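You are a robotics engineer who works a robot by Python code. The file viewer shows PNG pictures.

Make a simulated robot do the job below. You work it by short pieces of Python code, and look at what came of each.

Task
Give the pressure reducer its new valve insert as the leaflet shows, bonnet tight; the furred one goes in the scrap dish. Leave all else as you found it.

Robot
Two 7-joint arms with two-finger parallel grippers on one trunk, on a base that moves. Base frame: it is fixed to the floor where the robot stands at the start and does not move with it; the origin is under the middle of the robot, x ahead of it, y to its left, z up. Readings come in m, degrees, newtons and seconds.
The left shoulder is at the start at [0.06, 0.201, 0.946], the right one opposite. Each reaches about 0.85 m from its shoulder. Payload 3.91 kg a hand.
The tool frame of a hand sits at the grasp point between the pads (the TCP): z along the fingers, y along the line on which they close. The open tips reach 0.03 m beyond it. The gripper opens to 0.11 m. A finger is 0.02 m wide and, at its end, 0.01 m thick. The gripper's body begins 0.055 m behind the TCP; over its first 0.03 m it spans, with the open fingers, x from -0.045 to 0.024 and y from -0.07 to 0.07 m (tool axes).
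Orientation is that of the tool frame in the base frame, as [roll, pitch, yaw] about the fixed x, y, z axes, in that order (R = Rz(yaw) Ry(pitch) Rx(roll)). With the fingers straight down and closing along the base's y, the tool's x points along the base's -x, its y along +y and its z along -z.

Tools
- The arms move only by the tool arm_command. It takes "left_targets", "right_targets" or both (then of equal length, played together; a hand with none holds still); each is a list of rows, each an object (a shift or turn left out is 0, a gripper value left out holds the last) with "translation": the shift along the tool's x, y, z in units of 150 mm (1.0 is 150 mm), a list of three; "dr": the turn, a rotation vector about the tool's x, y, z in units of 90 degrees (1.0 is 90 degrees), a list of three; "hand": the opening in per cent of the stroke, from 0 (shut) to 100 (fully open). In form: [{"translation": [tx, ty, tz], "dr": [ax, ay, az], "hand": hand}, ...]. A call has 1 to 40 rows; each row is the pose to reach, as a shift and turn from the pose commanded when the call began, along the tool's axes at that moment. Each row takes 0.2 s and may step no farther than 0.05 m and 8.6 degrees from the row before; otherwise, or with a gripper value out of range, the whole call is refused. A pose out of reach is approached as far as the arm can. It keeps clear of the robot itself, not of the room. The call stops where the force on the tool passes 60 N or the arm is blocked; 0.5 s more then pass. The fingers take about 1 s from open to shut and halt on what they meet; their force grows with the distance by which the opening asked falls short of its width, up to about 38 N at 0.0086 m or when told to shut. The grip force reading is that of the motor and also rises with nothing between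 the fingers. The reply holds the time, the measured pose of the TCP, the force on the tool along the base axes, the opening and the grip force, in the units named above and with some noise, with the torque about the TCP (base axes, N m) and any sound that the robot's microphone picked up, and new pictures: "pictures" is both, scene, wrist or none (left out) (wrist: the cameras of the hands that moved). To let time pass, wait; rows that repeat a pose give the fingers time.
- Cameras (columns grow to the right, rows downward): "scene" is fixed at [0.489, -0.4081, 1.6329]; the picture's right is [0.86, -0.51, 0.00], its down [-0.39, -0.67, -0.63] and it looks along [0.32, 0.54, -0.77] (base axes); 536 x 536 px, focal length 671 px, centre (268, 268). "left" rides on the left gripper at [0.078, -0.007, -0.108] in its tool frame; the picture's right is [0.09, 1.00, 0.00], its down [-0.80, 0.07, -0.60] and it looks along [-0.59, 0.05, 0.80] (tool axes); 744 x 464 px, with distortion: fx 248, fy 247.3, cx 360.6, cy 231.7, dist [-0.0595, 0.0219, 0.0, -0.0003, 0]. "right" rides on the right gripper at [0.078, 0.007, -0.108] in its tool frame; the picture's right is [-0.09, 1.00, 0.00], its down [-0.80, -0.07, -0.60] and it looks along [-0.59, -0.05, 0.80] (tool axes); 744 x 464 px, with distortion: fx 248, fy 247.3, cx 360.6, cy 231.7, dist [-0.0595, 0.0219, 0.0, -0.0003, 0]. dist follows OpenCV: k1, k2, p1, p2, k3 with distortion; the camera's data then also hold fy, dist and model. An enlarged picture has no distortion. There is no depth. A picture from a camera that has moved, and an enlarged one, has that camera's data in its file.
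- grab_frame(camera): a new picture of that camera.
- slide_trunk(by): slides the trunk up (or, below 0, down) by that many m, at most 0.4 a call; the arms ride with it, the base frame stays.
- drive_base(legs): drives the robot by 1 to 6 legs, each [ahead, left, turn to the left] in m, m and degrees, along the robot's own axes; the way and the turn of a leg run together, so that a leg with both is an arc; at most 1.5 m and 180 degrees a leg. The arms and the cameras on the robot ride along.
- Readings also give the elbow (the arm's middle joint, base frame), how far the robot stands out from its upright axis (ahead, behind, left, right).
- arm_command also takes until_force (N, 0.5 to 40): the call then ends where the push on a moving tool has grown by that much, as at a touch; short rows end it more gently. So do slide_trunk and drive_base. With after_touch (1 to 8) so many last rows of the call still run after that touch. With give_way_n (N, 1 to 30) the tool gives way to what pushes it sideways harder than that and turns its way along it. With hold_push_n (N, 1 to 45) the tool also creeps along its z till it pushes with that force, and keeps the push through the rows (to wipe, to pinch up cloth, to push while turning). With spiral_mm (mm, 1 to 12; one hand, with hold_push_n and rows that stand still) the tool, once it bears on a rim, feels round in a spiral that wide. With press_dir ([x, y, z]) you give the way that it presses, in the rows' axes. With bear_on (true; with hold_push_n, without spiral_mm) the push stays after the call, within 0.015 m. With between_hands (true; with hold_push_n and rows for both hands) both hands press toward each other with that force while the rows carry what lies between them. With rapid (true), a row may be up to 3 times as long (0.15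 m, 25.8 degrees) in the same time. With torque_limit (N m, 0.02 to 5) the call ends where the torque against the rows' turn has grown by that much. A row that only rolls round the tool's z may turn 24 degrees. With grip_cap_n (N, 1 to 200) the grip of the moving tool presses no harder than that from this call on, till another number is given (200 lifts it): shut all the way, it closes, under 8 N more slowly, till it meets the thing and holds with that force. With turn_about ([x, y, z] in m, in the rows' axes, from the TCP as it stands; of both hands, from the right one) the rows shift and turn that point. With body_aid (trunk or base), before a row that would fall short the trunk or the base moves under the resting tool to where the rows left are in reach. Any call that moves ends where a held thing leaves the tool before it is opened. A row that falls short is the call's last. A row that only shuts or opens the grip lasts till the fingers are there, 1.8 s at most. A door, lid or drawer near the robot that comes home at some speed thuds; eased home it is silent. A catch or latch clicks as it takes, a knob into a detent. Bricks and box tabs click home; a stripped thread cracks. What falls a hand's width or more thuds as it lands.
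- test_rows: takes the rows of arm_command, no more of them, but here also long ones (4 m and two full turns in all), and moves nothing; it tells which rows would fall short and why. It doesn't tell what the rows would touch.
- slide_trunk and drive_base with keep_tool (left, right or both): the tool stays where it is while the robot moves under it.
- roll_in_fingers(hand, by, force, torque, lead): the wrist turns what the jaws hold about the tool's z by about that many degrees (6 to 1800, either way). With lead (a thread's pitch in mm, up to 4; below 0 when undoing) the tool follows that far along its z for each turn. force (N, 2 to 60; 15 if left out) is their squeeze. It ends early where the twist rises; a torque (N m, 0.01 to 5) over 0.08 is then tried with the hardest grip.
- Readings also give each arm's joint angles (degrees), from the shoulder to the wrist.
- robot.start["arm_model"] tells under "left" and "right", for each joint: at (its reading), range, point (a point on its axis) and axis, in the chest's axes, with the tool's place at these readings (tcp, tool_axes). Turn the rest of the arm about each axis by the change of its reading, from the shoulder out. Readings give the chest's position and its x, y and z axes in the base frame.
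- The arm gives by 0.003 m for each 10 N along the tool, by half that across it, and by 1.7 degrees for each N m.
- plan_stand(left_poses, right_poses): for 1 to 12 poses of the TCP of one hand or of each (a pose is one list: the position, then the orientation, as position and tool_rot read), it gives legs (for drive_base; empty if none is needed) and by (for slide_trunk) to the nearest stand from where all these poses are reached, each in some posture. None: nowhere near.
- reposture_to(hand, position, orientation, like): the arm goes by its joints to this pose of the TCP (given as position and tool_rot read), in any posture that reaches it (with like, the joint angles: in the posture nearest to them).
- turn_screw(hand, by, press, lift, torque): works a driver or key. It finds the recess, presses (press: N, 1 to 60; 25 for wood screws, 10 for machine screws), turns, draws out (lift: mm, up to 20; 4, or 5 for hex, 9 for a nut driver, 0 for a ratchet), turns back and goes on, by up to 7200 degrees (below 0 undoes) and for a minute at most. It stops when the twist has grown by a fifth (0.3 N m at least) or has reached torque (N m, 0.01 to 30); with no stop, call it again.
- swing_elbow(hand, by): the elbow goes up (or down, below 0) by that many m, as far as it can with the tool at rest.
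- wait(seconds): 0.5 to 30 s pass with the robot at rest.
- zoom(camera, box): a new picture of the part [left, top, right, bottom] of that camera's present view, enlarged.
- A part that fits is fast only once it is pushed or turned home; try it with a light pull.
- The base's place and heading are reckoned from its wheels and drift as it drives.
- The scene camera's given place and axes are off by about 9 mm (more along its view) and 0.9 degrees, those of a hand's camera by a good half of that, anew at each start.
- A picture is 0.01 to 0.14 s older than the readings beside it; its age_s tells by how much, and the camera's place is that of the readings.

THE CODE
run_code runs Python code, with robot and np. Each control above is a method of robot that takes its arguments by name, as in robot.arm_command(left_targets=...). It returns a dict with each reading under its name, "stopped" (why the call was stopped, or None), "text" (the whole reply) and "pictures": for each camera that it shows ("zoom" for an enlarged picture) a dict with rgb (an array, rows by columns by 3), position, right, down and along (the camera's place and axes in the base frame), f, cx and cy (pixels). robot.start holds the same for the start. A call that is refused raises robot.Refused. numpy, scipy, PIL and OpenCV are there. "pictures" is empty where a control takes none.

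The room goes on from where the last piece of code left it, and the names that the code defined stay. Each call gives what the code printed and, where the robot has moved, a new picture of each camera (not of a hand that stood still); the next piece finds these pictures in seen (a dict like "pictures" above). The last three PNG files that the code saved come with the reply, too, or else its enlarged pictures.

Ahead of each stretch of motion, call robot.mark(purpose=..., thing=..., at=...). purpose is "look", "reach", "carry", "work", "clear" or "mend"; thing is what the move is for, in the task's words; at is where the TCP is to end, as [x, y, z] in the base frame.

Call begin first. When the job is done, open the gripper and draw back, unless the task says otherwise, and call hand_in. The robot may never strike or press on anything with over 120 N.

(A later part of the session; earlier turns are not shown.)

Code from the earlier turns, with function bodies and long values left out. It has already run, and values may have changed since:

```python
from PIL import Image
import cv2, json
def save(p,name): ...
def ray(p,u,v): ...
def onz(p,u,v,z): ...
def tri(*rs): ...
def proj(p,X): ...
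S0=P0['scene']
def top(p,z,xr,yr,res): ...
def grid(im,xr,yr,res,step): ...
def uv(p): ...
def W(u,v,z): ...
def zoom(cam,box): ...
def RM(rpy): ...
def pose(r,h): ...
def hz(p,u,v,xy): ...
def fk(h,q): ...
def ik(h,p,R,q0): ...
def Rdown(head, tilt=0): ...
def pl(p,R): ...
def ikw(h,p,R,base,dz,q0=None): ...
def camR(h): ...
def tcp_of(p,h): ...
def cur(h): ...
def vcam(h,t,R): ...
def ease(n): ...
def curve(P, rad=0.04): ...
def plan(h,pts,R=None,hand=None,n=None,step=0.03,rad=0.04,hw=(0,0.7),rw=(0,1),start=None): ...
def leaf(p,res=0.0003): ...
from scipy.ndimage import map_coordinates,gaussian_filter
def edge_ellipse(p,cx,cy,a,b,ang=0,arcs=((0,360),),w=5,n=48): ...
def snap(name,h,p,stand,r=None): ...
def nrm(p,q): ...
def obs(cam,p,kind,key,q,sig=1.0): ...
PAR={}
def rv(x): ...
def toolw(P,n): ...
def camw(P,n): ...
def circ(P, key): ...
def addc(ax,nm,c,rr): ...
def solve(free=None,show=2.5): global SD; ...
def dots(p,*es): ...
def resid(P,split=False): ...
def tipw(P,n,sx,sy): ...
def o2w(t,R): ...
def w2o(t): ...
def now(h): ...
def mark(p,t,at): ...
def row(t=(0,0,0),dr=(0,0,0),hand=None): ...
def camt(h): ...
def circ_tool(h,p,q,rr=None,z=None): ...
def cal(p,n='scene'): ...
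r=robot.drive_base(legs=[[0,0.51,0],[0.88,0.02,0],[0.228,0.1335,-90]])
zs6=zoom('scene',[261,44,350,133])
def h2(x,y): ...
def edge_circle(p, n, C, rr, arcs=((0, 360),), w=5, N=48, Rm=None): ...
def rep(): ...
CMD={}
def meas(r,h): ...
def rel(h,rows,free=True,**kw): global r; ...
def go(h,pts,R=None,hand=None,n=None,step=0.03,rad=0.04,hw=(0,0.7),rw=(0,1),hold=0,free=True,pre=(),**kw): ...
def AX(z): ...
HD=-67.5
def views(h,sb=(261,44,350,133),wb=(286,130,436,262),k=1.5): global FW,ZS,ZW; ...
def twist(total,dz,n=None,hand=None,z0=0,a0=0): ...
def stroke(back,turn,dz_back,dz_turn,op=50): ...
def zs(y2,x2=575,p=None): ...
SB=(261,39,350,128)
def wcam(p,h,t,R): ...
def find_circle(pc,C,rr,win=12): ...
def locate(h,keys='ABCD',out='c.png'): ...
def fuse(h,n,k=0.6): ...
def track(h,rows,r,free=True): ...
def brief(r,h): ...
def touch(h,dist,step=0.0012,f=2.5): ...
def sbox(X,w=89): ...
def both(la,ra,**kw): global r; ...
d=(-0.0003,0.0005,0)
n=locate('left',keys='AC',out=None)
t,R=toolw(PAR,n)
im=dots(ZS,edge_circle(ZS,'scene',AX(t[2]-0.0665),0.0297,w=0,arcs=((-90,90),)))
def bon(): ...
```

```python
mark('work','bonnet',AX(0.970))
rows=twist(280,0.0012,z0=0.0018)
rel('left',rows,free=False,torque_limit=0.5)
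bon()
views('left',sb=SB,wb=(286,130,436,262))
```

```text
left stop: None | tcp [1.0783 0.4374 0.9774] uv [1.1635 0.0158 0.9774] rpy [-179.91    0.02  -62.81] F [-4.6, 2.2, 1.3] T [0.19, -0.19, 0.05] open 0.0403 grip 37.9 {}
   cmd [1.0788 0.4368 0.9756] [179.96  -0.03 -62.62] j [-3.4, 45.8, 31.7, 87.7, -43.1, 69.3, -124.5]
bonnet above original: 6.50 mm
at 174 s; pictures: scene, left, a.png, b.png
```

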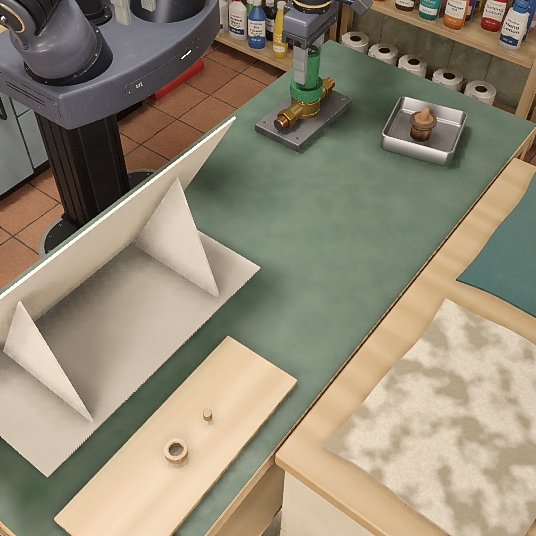

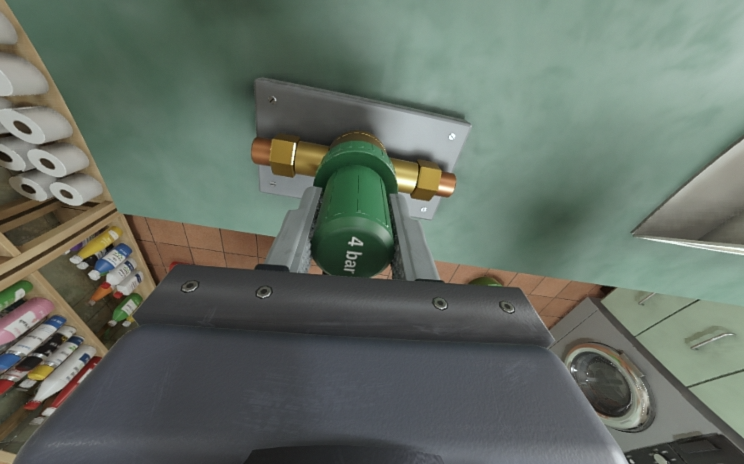

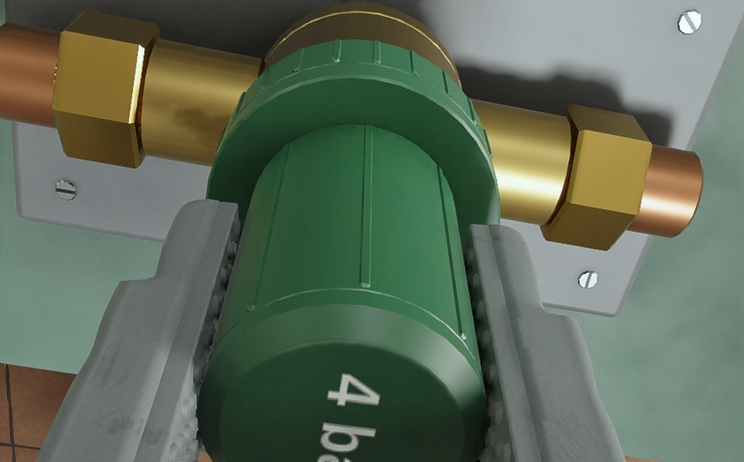

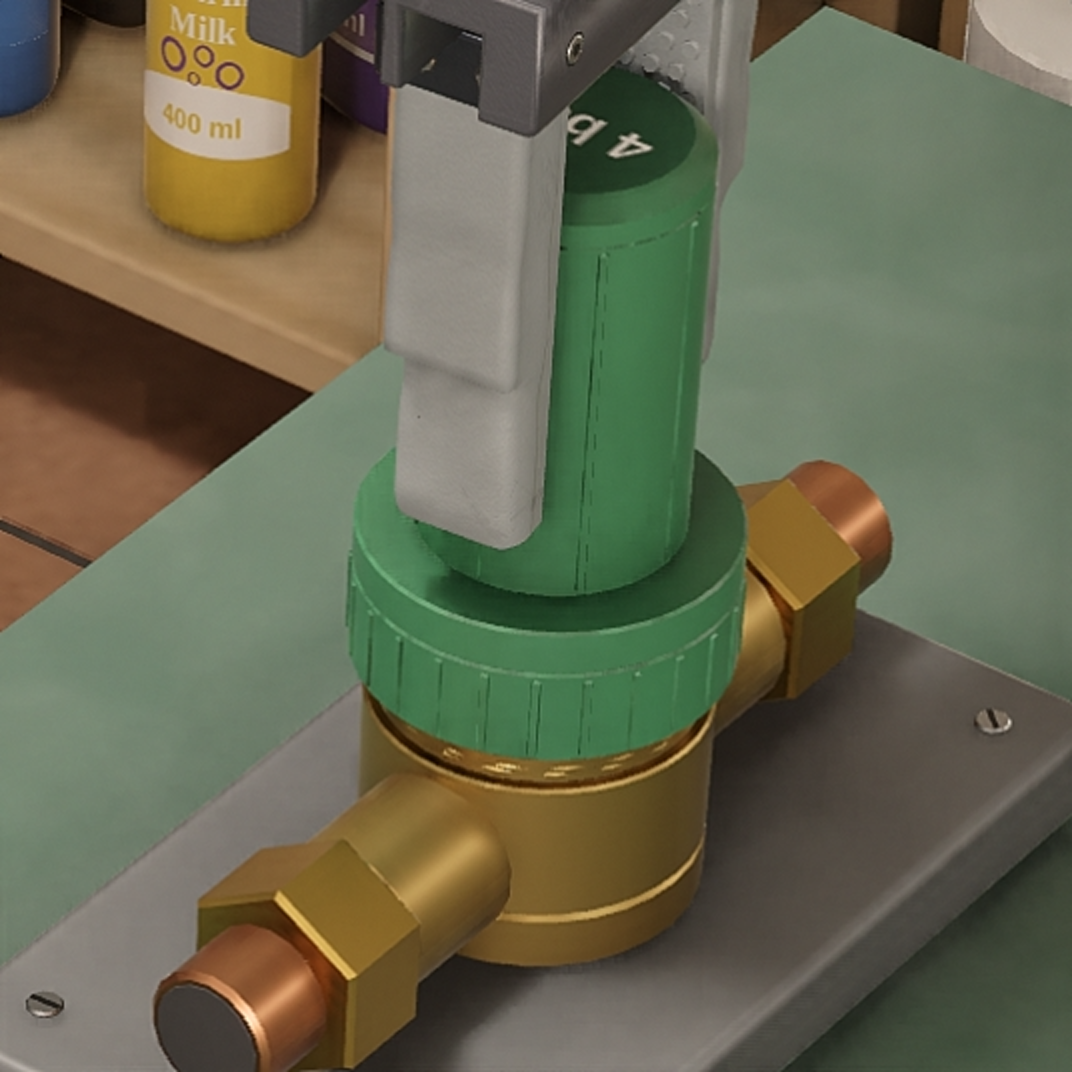

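```python
for i in range(3):
    a,b=stroke(-300,300,-0.0008 if i==0 else 0,0.00167)
    if i==0: print(robot.test_rows(left_targets=a)['text'])
    rel('left',a,free=False)
    if r['stopped']: break
    rel('left',b,free=False,torque_limit=0.5)
    hgt=bon()
    if r['stopped']: break
views('left',sb=SB,wb=(286,130,436,262))
```

```text
every row is in reach
left stop: None | tcp [1.0786 0.4375 0.9766] uv [1.1638 0.0158 0.9766] rpy [-179.89   -0.01 -122.49] F [1.9, -0.5, 1.3] T [0.0, -0.01, -0.01] open 0.0402 grip 37.8 {}
   cmd [1.0788 0.4368 0.9764] [-179.99   -0.05 -122.62] j [-47.9, 47.5, -37.3, 87.8, 8.8, 58.4, 138.7]
left stop: None | tcp [1.0791 0.4371 0.9751] uv [1.1641 0.0153 0.9751] rpy [-179.9    -0.03  -62.56] F [-1.2, 2.5, 1.8] T [0.17, -0.12, 0.07] open 0.0402 grip 38.0 {}
   cmd [1.0787 0.4368 0.9747] [179.96  -0.03 -62.62] j [-3.4, 46.0, 31.6, 87.8, -43.2, 69.0, -124.3]
bonnet above original: 4.85 mm
left stop: None | tcp [1.0788 0.4358 0.9742] uv [1.1634 0.0142 0.9742] rpy [-179.95   -0.12 -122.28] F [-1.1, 1.0, 2.5] T [-0.07, -0.01, -0.01] open 0.0402 grip 37.8 {}
   cmd [1.0787 0.4368 0.9747] [-179.99   -0.05 -122.62] j [-46.9, 47.2, -35.8, 87.8, 7.7, 58.1, 139.8]
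left stop: None | tcp [1.0786 0.4363 0.9732] uv [1.1635 0.0147 0.9732] rpy [-179.9    -0.19  -62.54] F [1.7, -1.6, 1.7] T [-0.01, 0.01, 0.04] open 0.0402 grip 37.3 {}
   cmd [1.0787 0.4368 0.973 ] [179.96  -0.03 -62.62] j [-3.6, 45.9, 31.1, 87.9, -43.2, 68.6, -124.2]
bonnet above original: 3.15 mm
left stop: None | tcp [1.078  0.437  0.9734] uv [1.1631 0.0156 0.9734] rpy [-179.91    0.05 -122.39] F [-1.5, 1.9, -0.1] T [-0.04, 0.03, -0.01] open 0.0402 grip 38.3 {}
   cmd [1.0787 0.4368 0.973 ] [-179.99   -0.05 -122.62] j [-47.1, 47.5, -36.2, 88.0, 8.1, 57.8, 139.4]
left stop: None | tcp [1.0786 0.4366 0.9713] uv [1.1635 0.0149 0.9713] rpy [-179.86   -0.02  -62.68] F [-2.7, -0.7, 2.4] T [0.18, -0.28, 0.03] open 0.0402 grip 37.3 {}
   cmd [1.0787 0.4368 0.9714] [179.96  -0.03 -62.62] j [-3.0, 46.4, 31.9, 88.0, -43.8, 68.7, -124.0]
bonnet above original: 1.50 mm
at 202 s; pictures: scene, left, a.png, b.png
```

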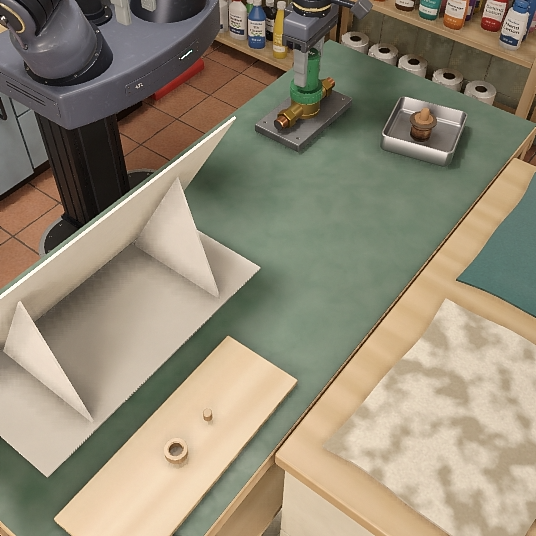

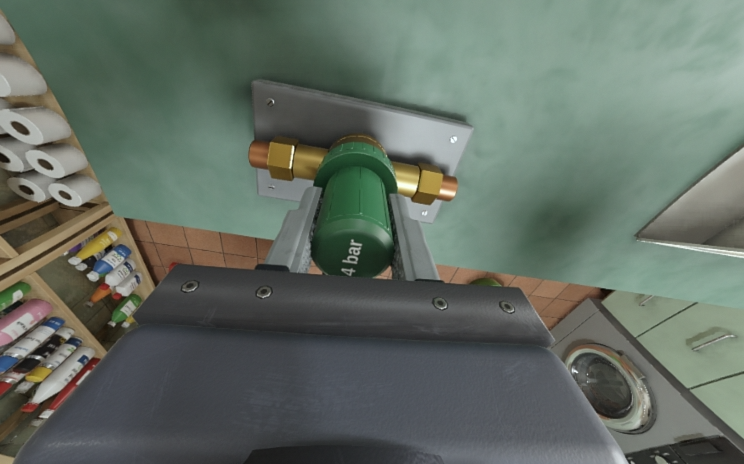

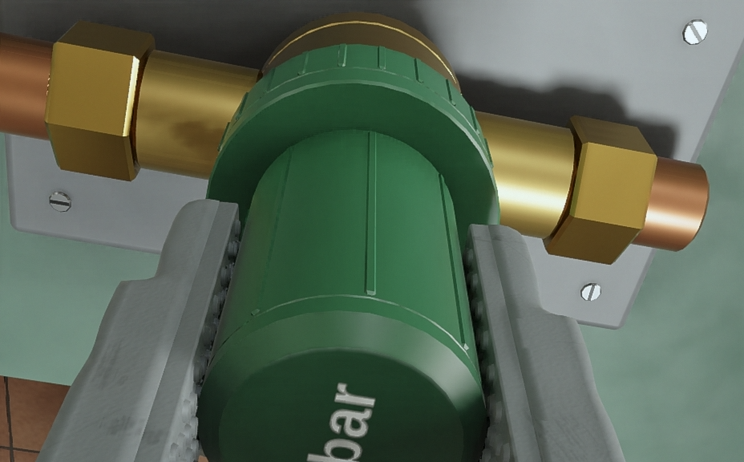

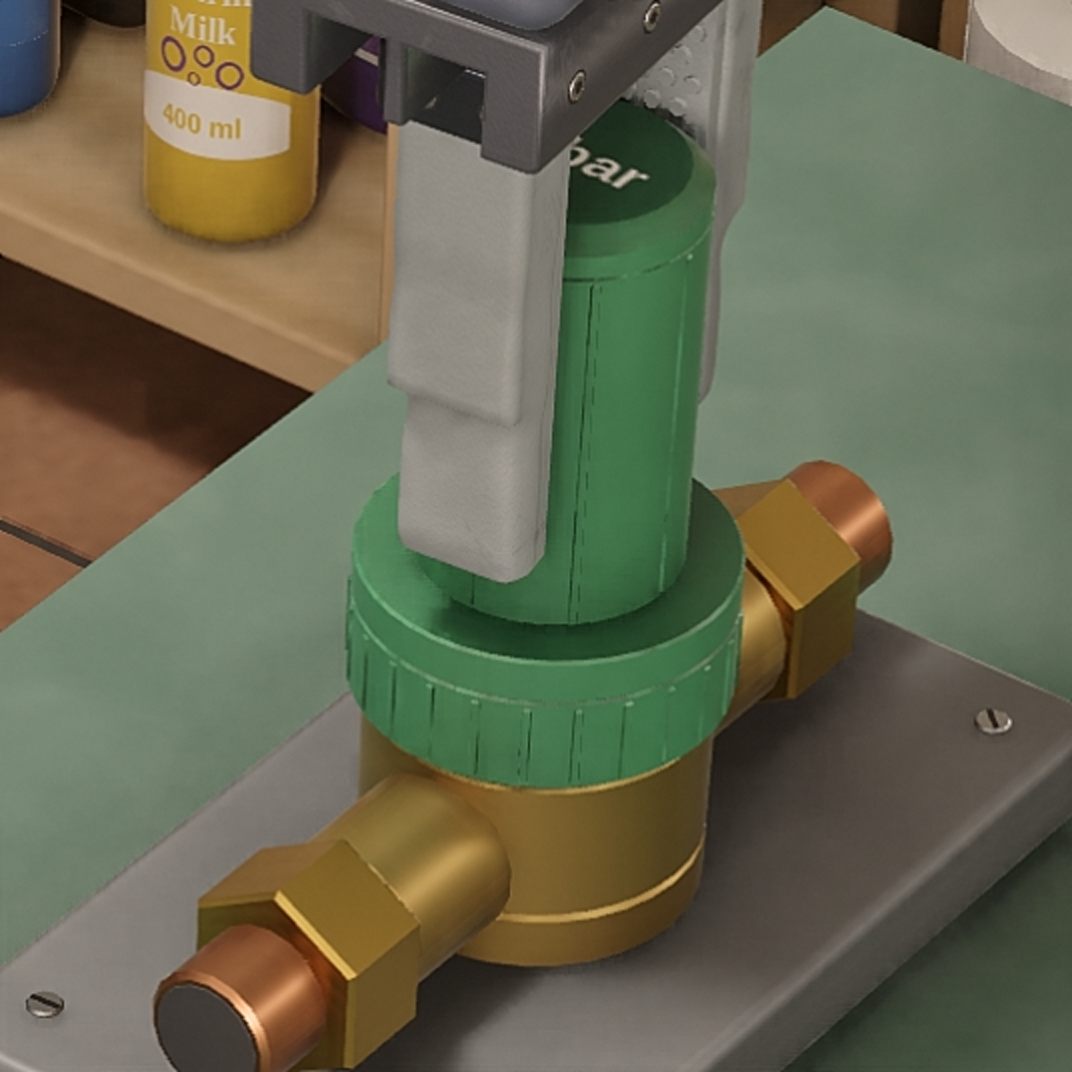

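```python
a,b=stroke(-300,300,0,0.00167)
rel('left',a,free=False)
angs=list(235*ease(14))+list(np.arange(239,312,4))
rel('left',[row((0,0,x/360*0.002),(0,0,x)) for x in angs],free=False,torque_limit=0.7)
print(r['text'])
bon()
views('left',sb=SB,wb=(286,130,436,280))
```

```text
left stop: None | tcp [1.0788 0.4366 0.9717] uv [1.1637 0.0149 0.9717] rpy [-179.79   -0.35 -122.45] F [-0.3, 0.9, 1.2] T [-0.03, -0.04, -0.01] open 0.04 grip 37.4 {}
   cmd [1.0787 0.4368 0.9714] [-179.99   -0.05 -122.62] j [-46.6, 47.3, -35.4, 88.3, 7.6, 57.1, 139.6]
left stop: stopped in row 21 (left hand): the torque grew by the amount asked; the commanded pose is now the measured one | tcp [1.0794 0.4377 0.9699] uv [1.1646 0.0157 0.9699] rpy [-179.98   -0.3   -21.65] F [-1.6, 0.9, -0.8] T [-0.01, -0.01, -0.06] open 0.04 grip 37.8 {}
   cmd [1.0794 0.4377 0.9699] [-179.98   -0.3   -21.65] j [-8.2, 44.5, 23.5, 88.2, -38.3, 65.5, -86.5]
t: 212.3
left_position: [1.0553, 0.4204, 0.9697]
left_tool_rot: [-179.9, -0.3, -24.2]
left_ft_force: [-1.6, 0.9, -0.8]
left_wrist_torque: [-0.01, -0.01, -0.06]
left_opening: 0.04
left_grip_force: 37.8
left_joint angles: [-8.2, 44.5, 23.5, 88.2, -38.3, 65.5, -86.5]
left_elbow: [1.1871, 0.6731, 1.3049]
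right_position: [0.7584, 0.4403, 1.1692]
right_tool_rot: [180.0, 0.0, 109.8]
right_ft_force: [-0.2, 0.0, -0.3]
right_wrist_torque: [-0.02, -0.02, 0.01]
right_opening: 0.0396
right_grip_force: 0.1
right_joint angles: [-12.0, 0.8, 2.8, 96.6, -19.5, 87.9, 16.7]
right_elbow: [0.5707, 0.6937, 1.3842]
left joints allow a turn about the tool's z of: [100.0, -330.0]
trunk travel left (down, up): [-0.511, 0.079]
robot x, y, heading: [0.8487, 0.86, -69.7]
stands out: [0.561, 0.287, 0.325, 0.387]
chest position: [0.8473, 0.8613, 1.0652]
chest axes: [[0.3448, -0.9387, -0.0016], [0.9387, 0.3448, 0.0005], [0.0001, -0.0017, 1.0]]
stopped in row 21 (left hand): the torque grew by the amount asked; the commanded pose is now the measured one
bonnet above original: 0.05 mm
at 212 s; pictures: scene, left, a.png, b.png
```

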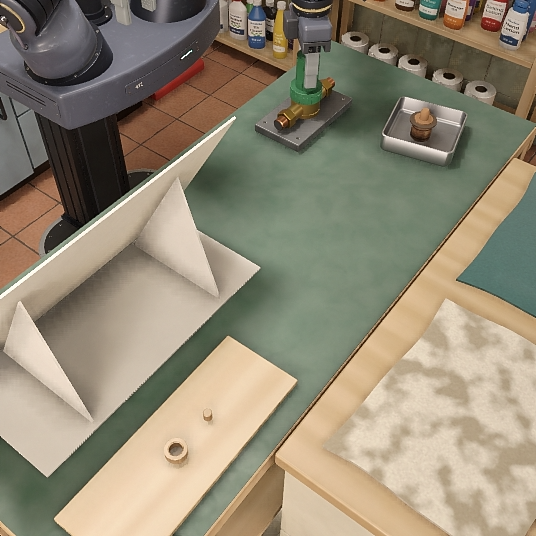

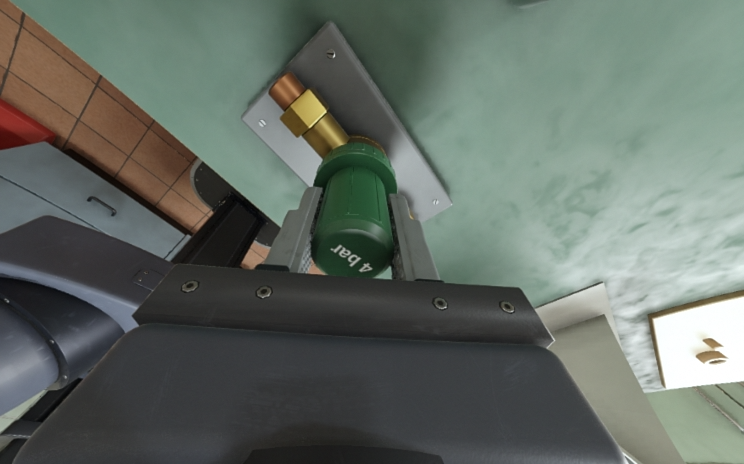

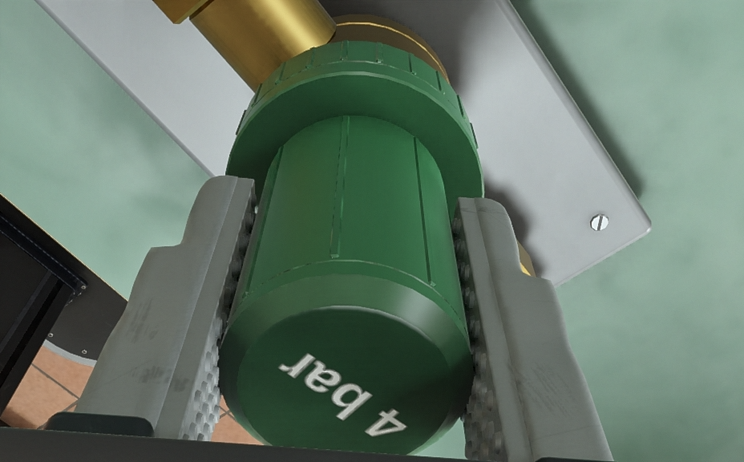

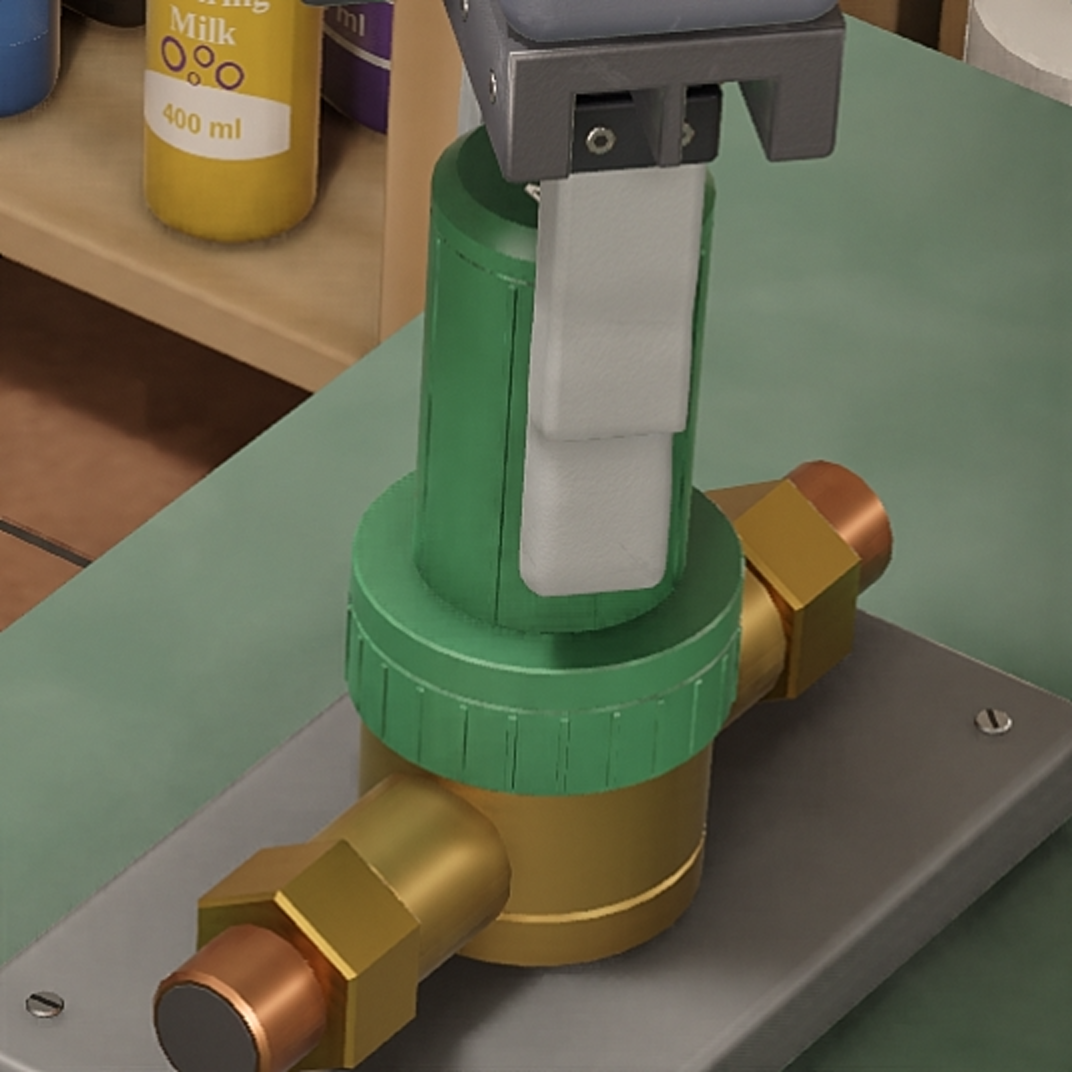

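```python
Zb=ZS
rel('left',[row((0,0,0),(0,0,x)) for x in np.arange(0.8,6.5,0.8)],free=False,torque_limit=1.0)
print([l for l in r['text'].split('\n') if 'sound' in l or 'heard' in l or 'stopped' in l])
bon()
views('left',sb=SB,wb=(286,130,436,280))
Image.fromarray(np.hstack([Zb['rgb'],ZS['rgb']])).save('b.png')
```

```text
left stop: stopped in row 5 (left hand): the torque grew by the amount asked; the commanded pose is now the measured one | tcp [1.0803 0.4373 0.9697] uv [1.1653 0.015  0.9697] rpy [-179.98   -0.33  -22.94] F [1.1, -1.3, -0.2] T [0.0, 0.02, -0.09] open 0.0403 grip 37.9 {}
   cmd [1.0803 0.4373 0.9697] [-179.98   -0.33  -22.94] j [-8.1, 44.5, 23.7, 88.2, -38.5, 65.6, -87.7]
['stopped in row 5 (left hand): the torque grew by the amount asked; the commanded pose is now the measured one']
bonnet above original: 0.05 mm
at 214 s; pictures: scene, a.png, b.png
```

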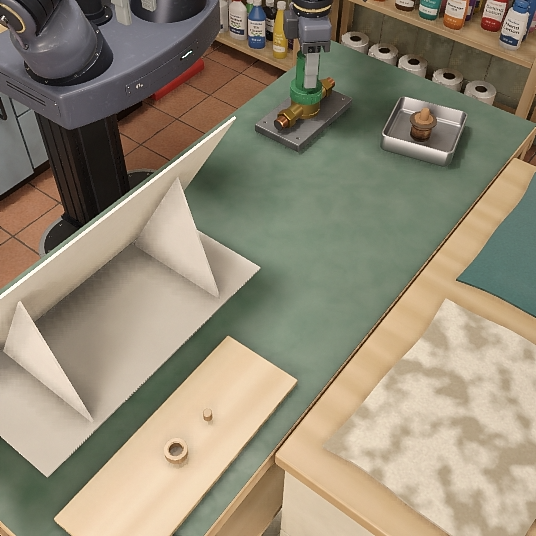

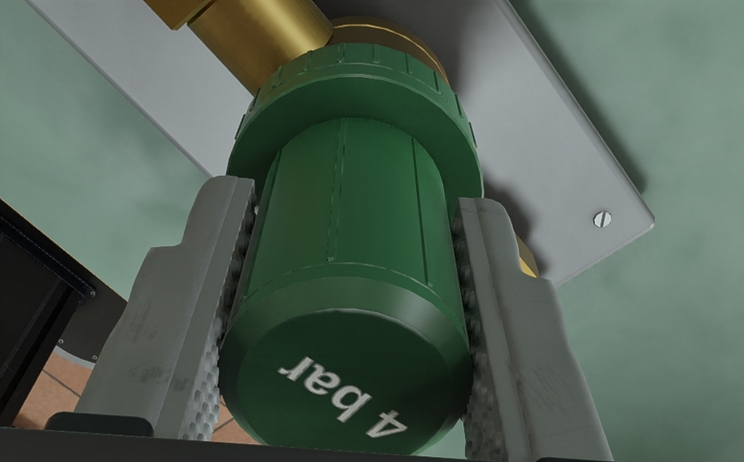

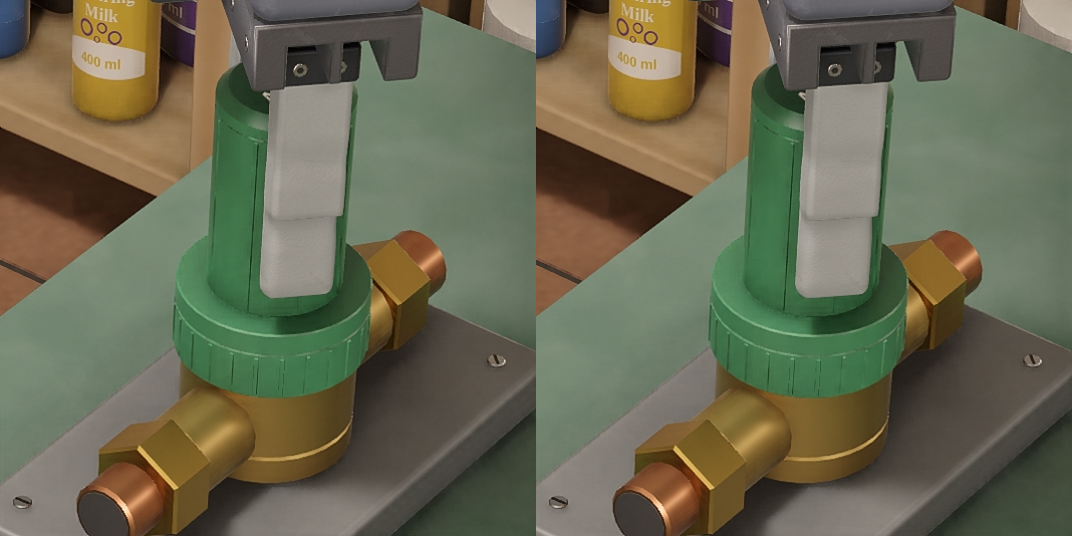

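```python
t=CMD['left'][0];E=W(1.21,0.10,1.17)
mark('clear','bonnet',E)
rows=plan('left',[[t[0],t[1],1.09],E],None,n=9,rad=0.04,start=CMD['left'][:2])
for x in rows: x['hand']=70.
rel('left',[row(hand=60)]+rows)
bon()
zf=zoom('scene',(261,44,350,133));zd=zoom('scene',(370,75,480,185))
Image.fromarray(np.hstack([zs6['rgb'],zf['rgb'],zd['rgb']])).save('a.png')
Image.fromarray(np.hstack([S0['rgb'],robot.grab_frame(camera='scene')['pictures']['scene']['rgb']])).save('b.png')
```

```text
left stop: None | tcp [1.0903 0.5333 1.1694] uv [1.2095 0.1009 1.1694] rpy [-179.86   -0.19  -22.52] F [0.5, 0.3, 0.2] T [0.03, -0.04, 0.0] open 0.0774 grip 0.0 {}
   cmd [1.0907 0.533  1.1697] [-179.92   -0.26  -22.73] j [-8.6, 18.8, 30.5, 86.6, -25.2, 90.4, -93.9]
bonnet above original: 0.05 mm
at 218 s; pictures: scene, left, a.png, b.png
```

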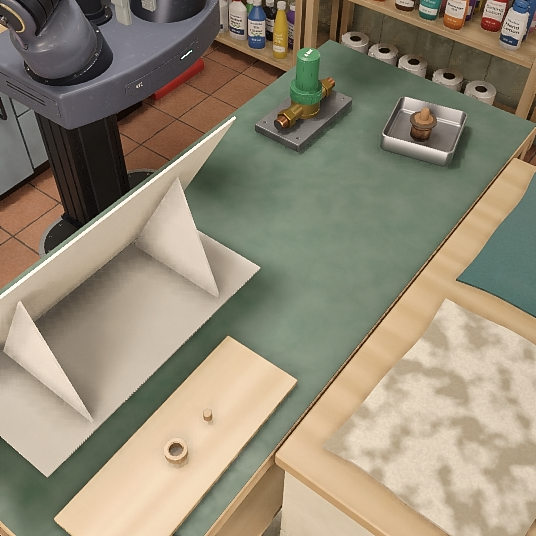

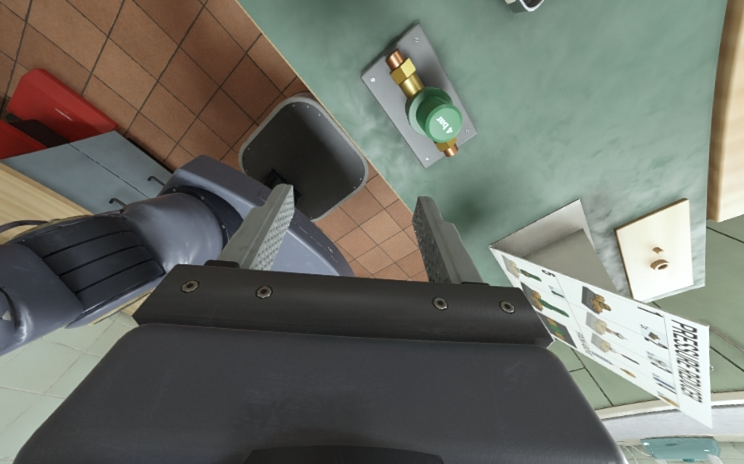

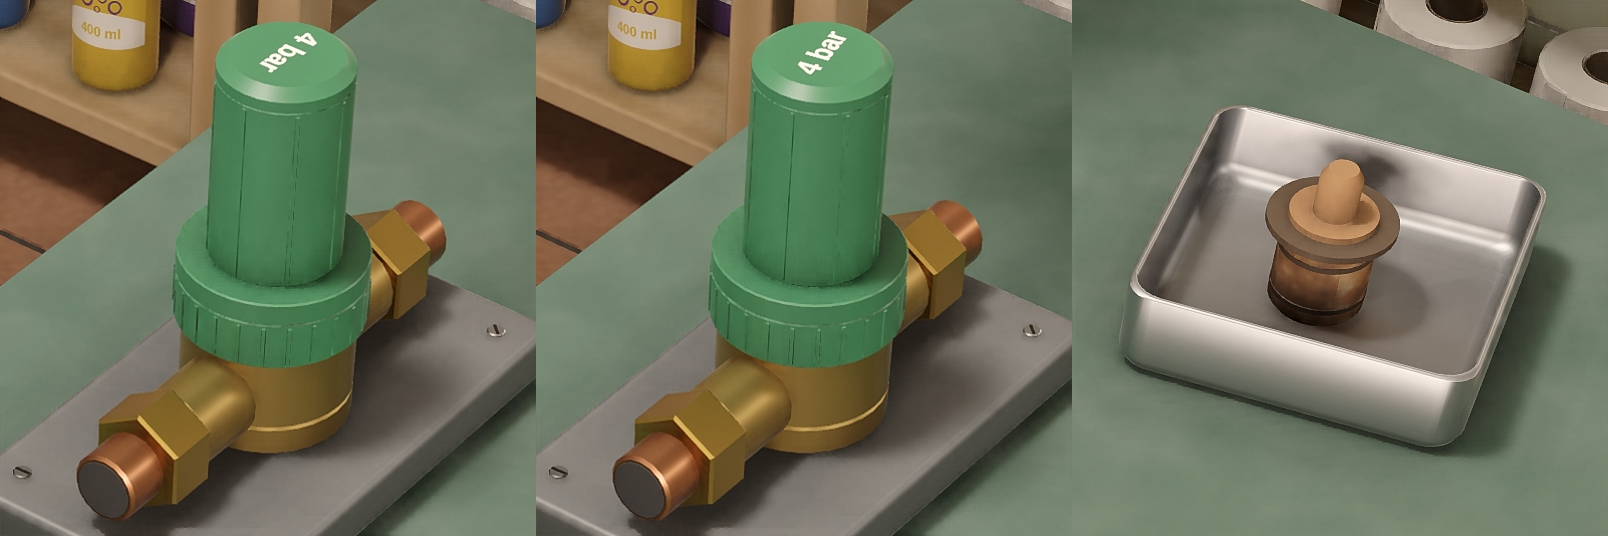

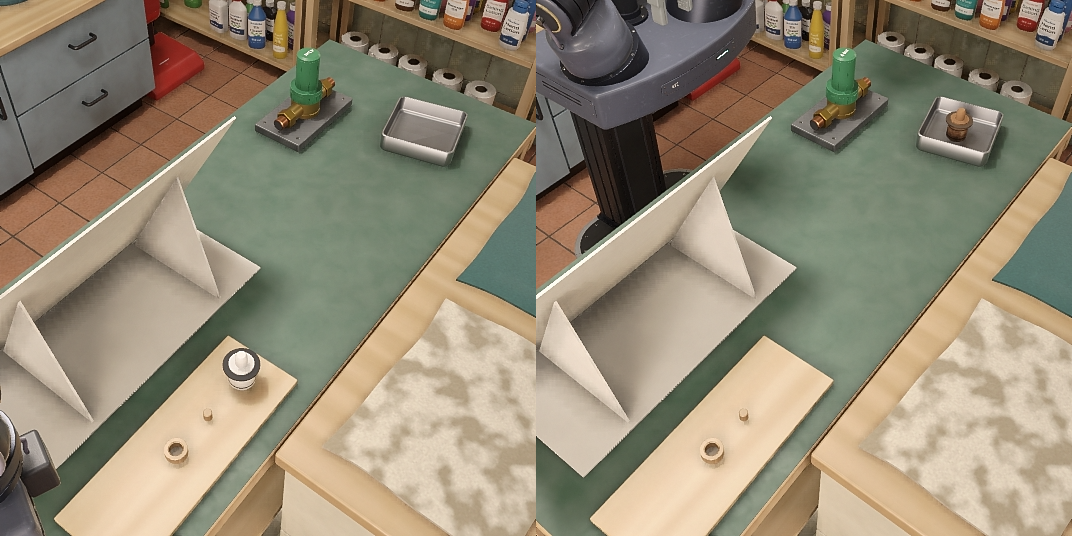

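Request:
hand_in()

```text
Handed in.
```

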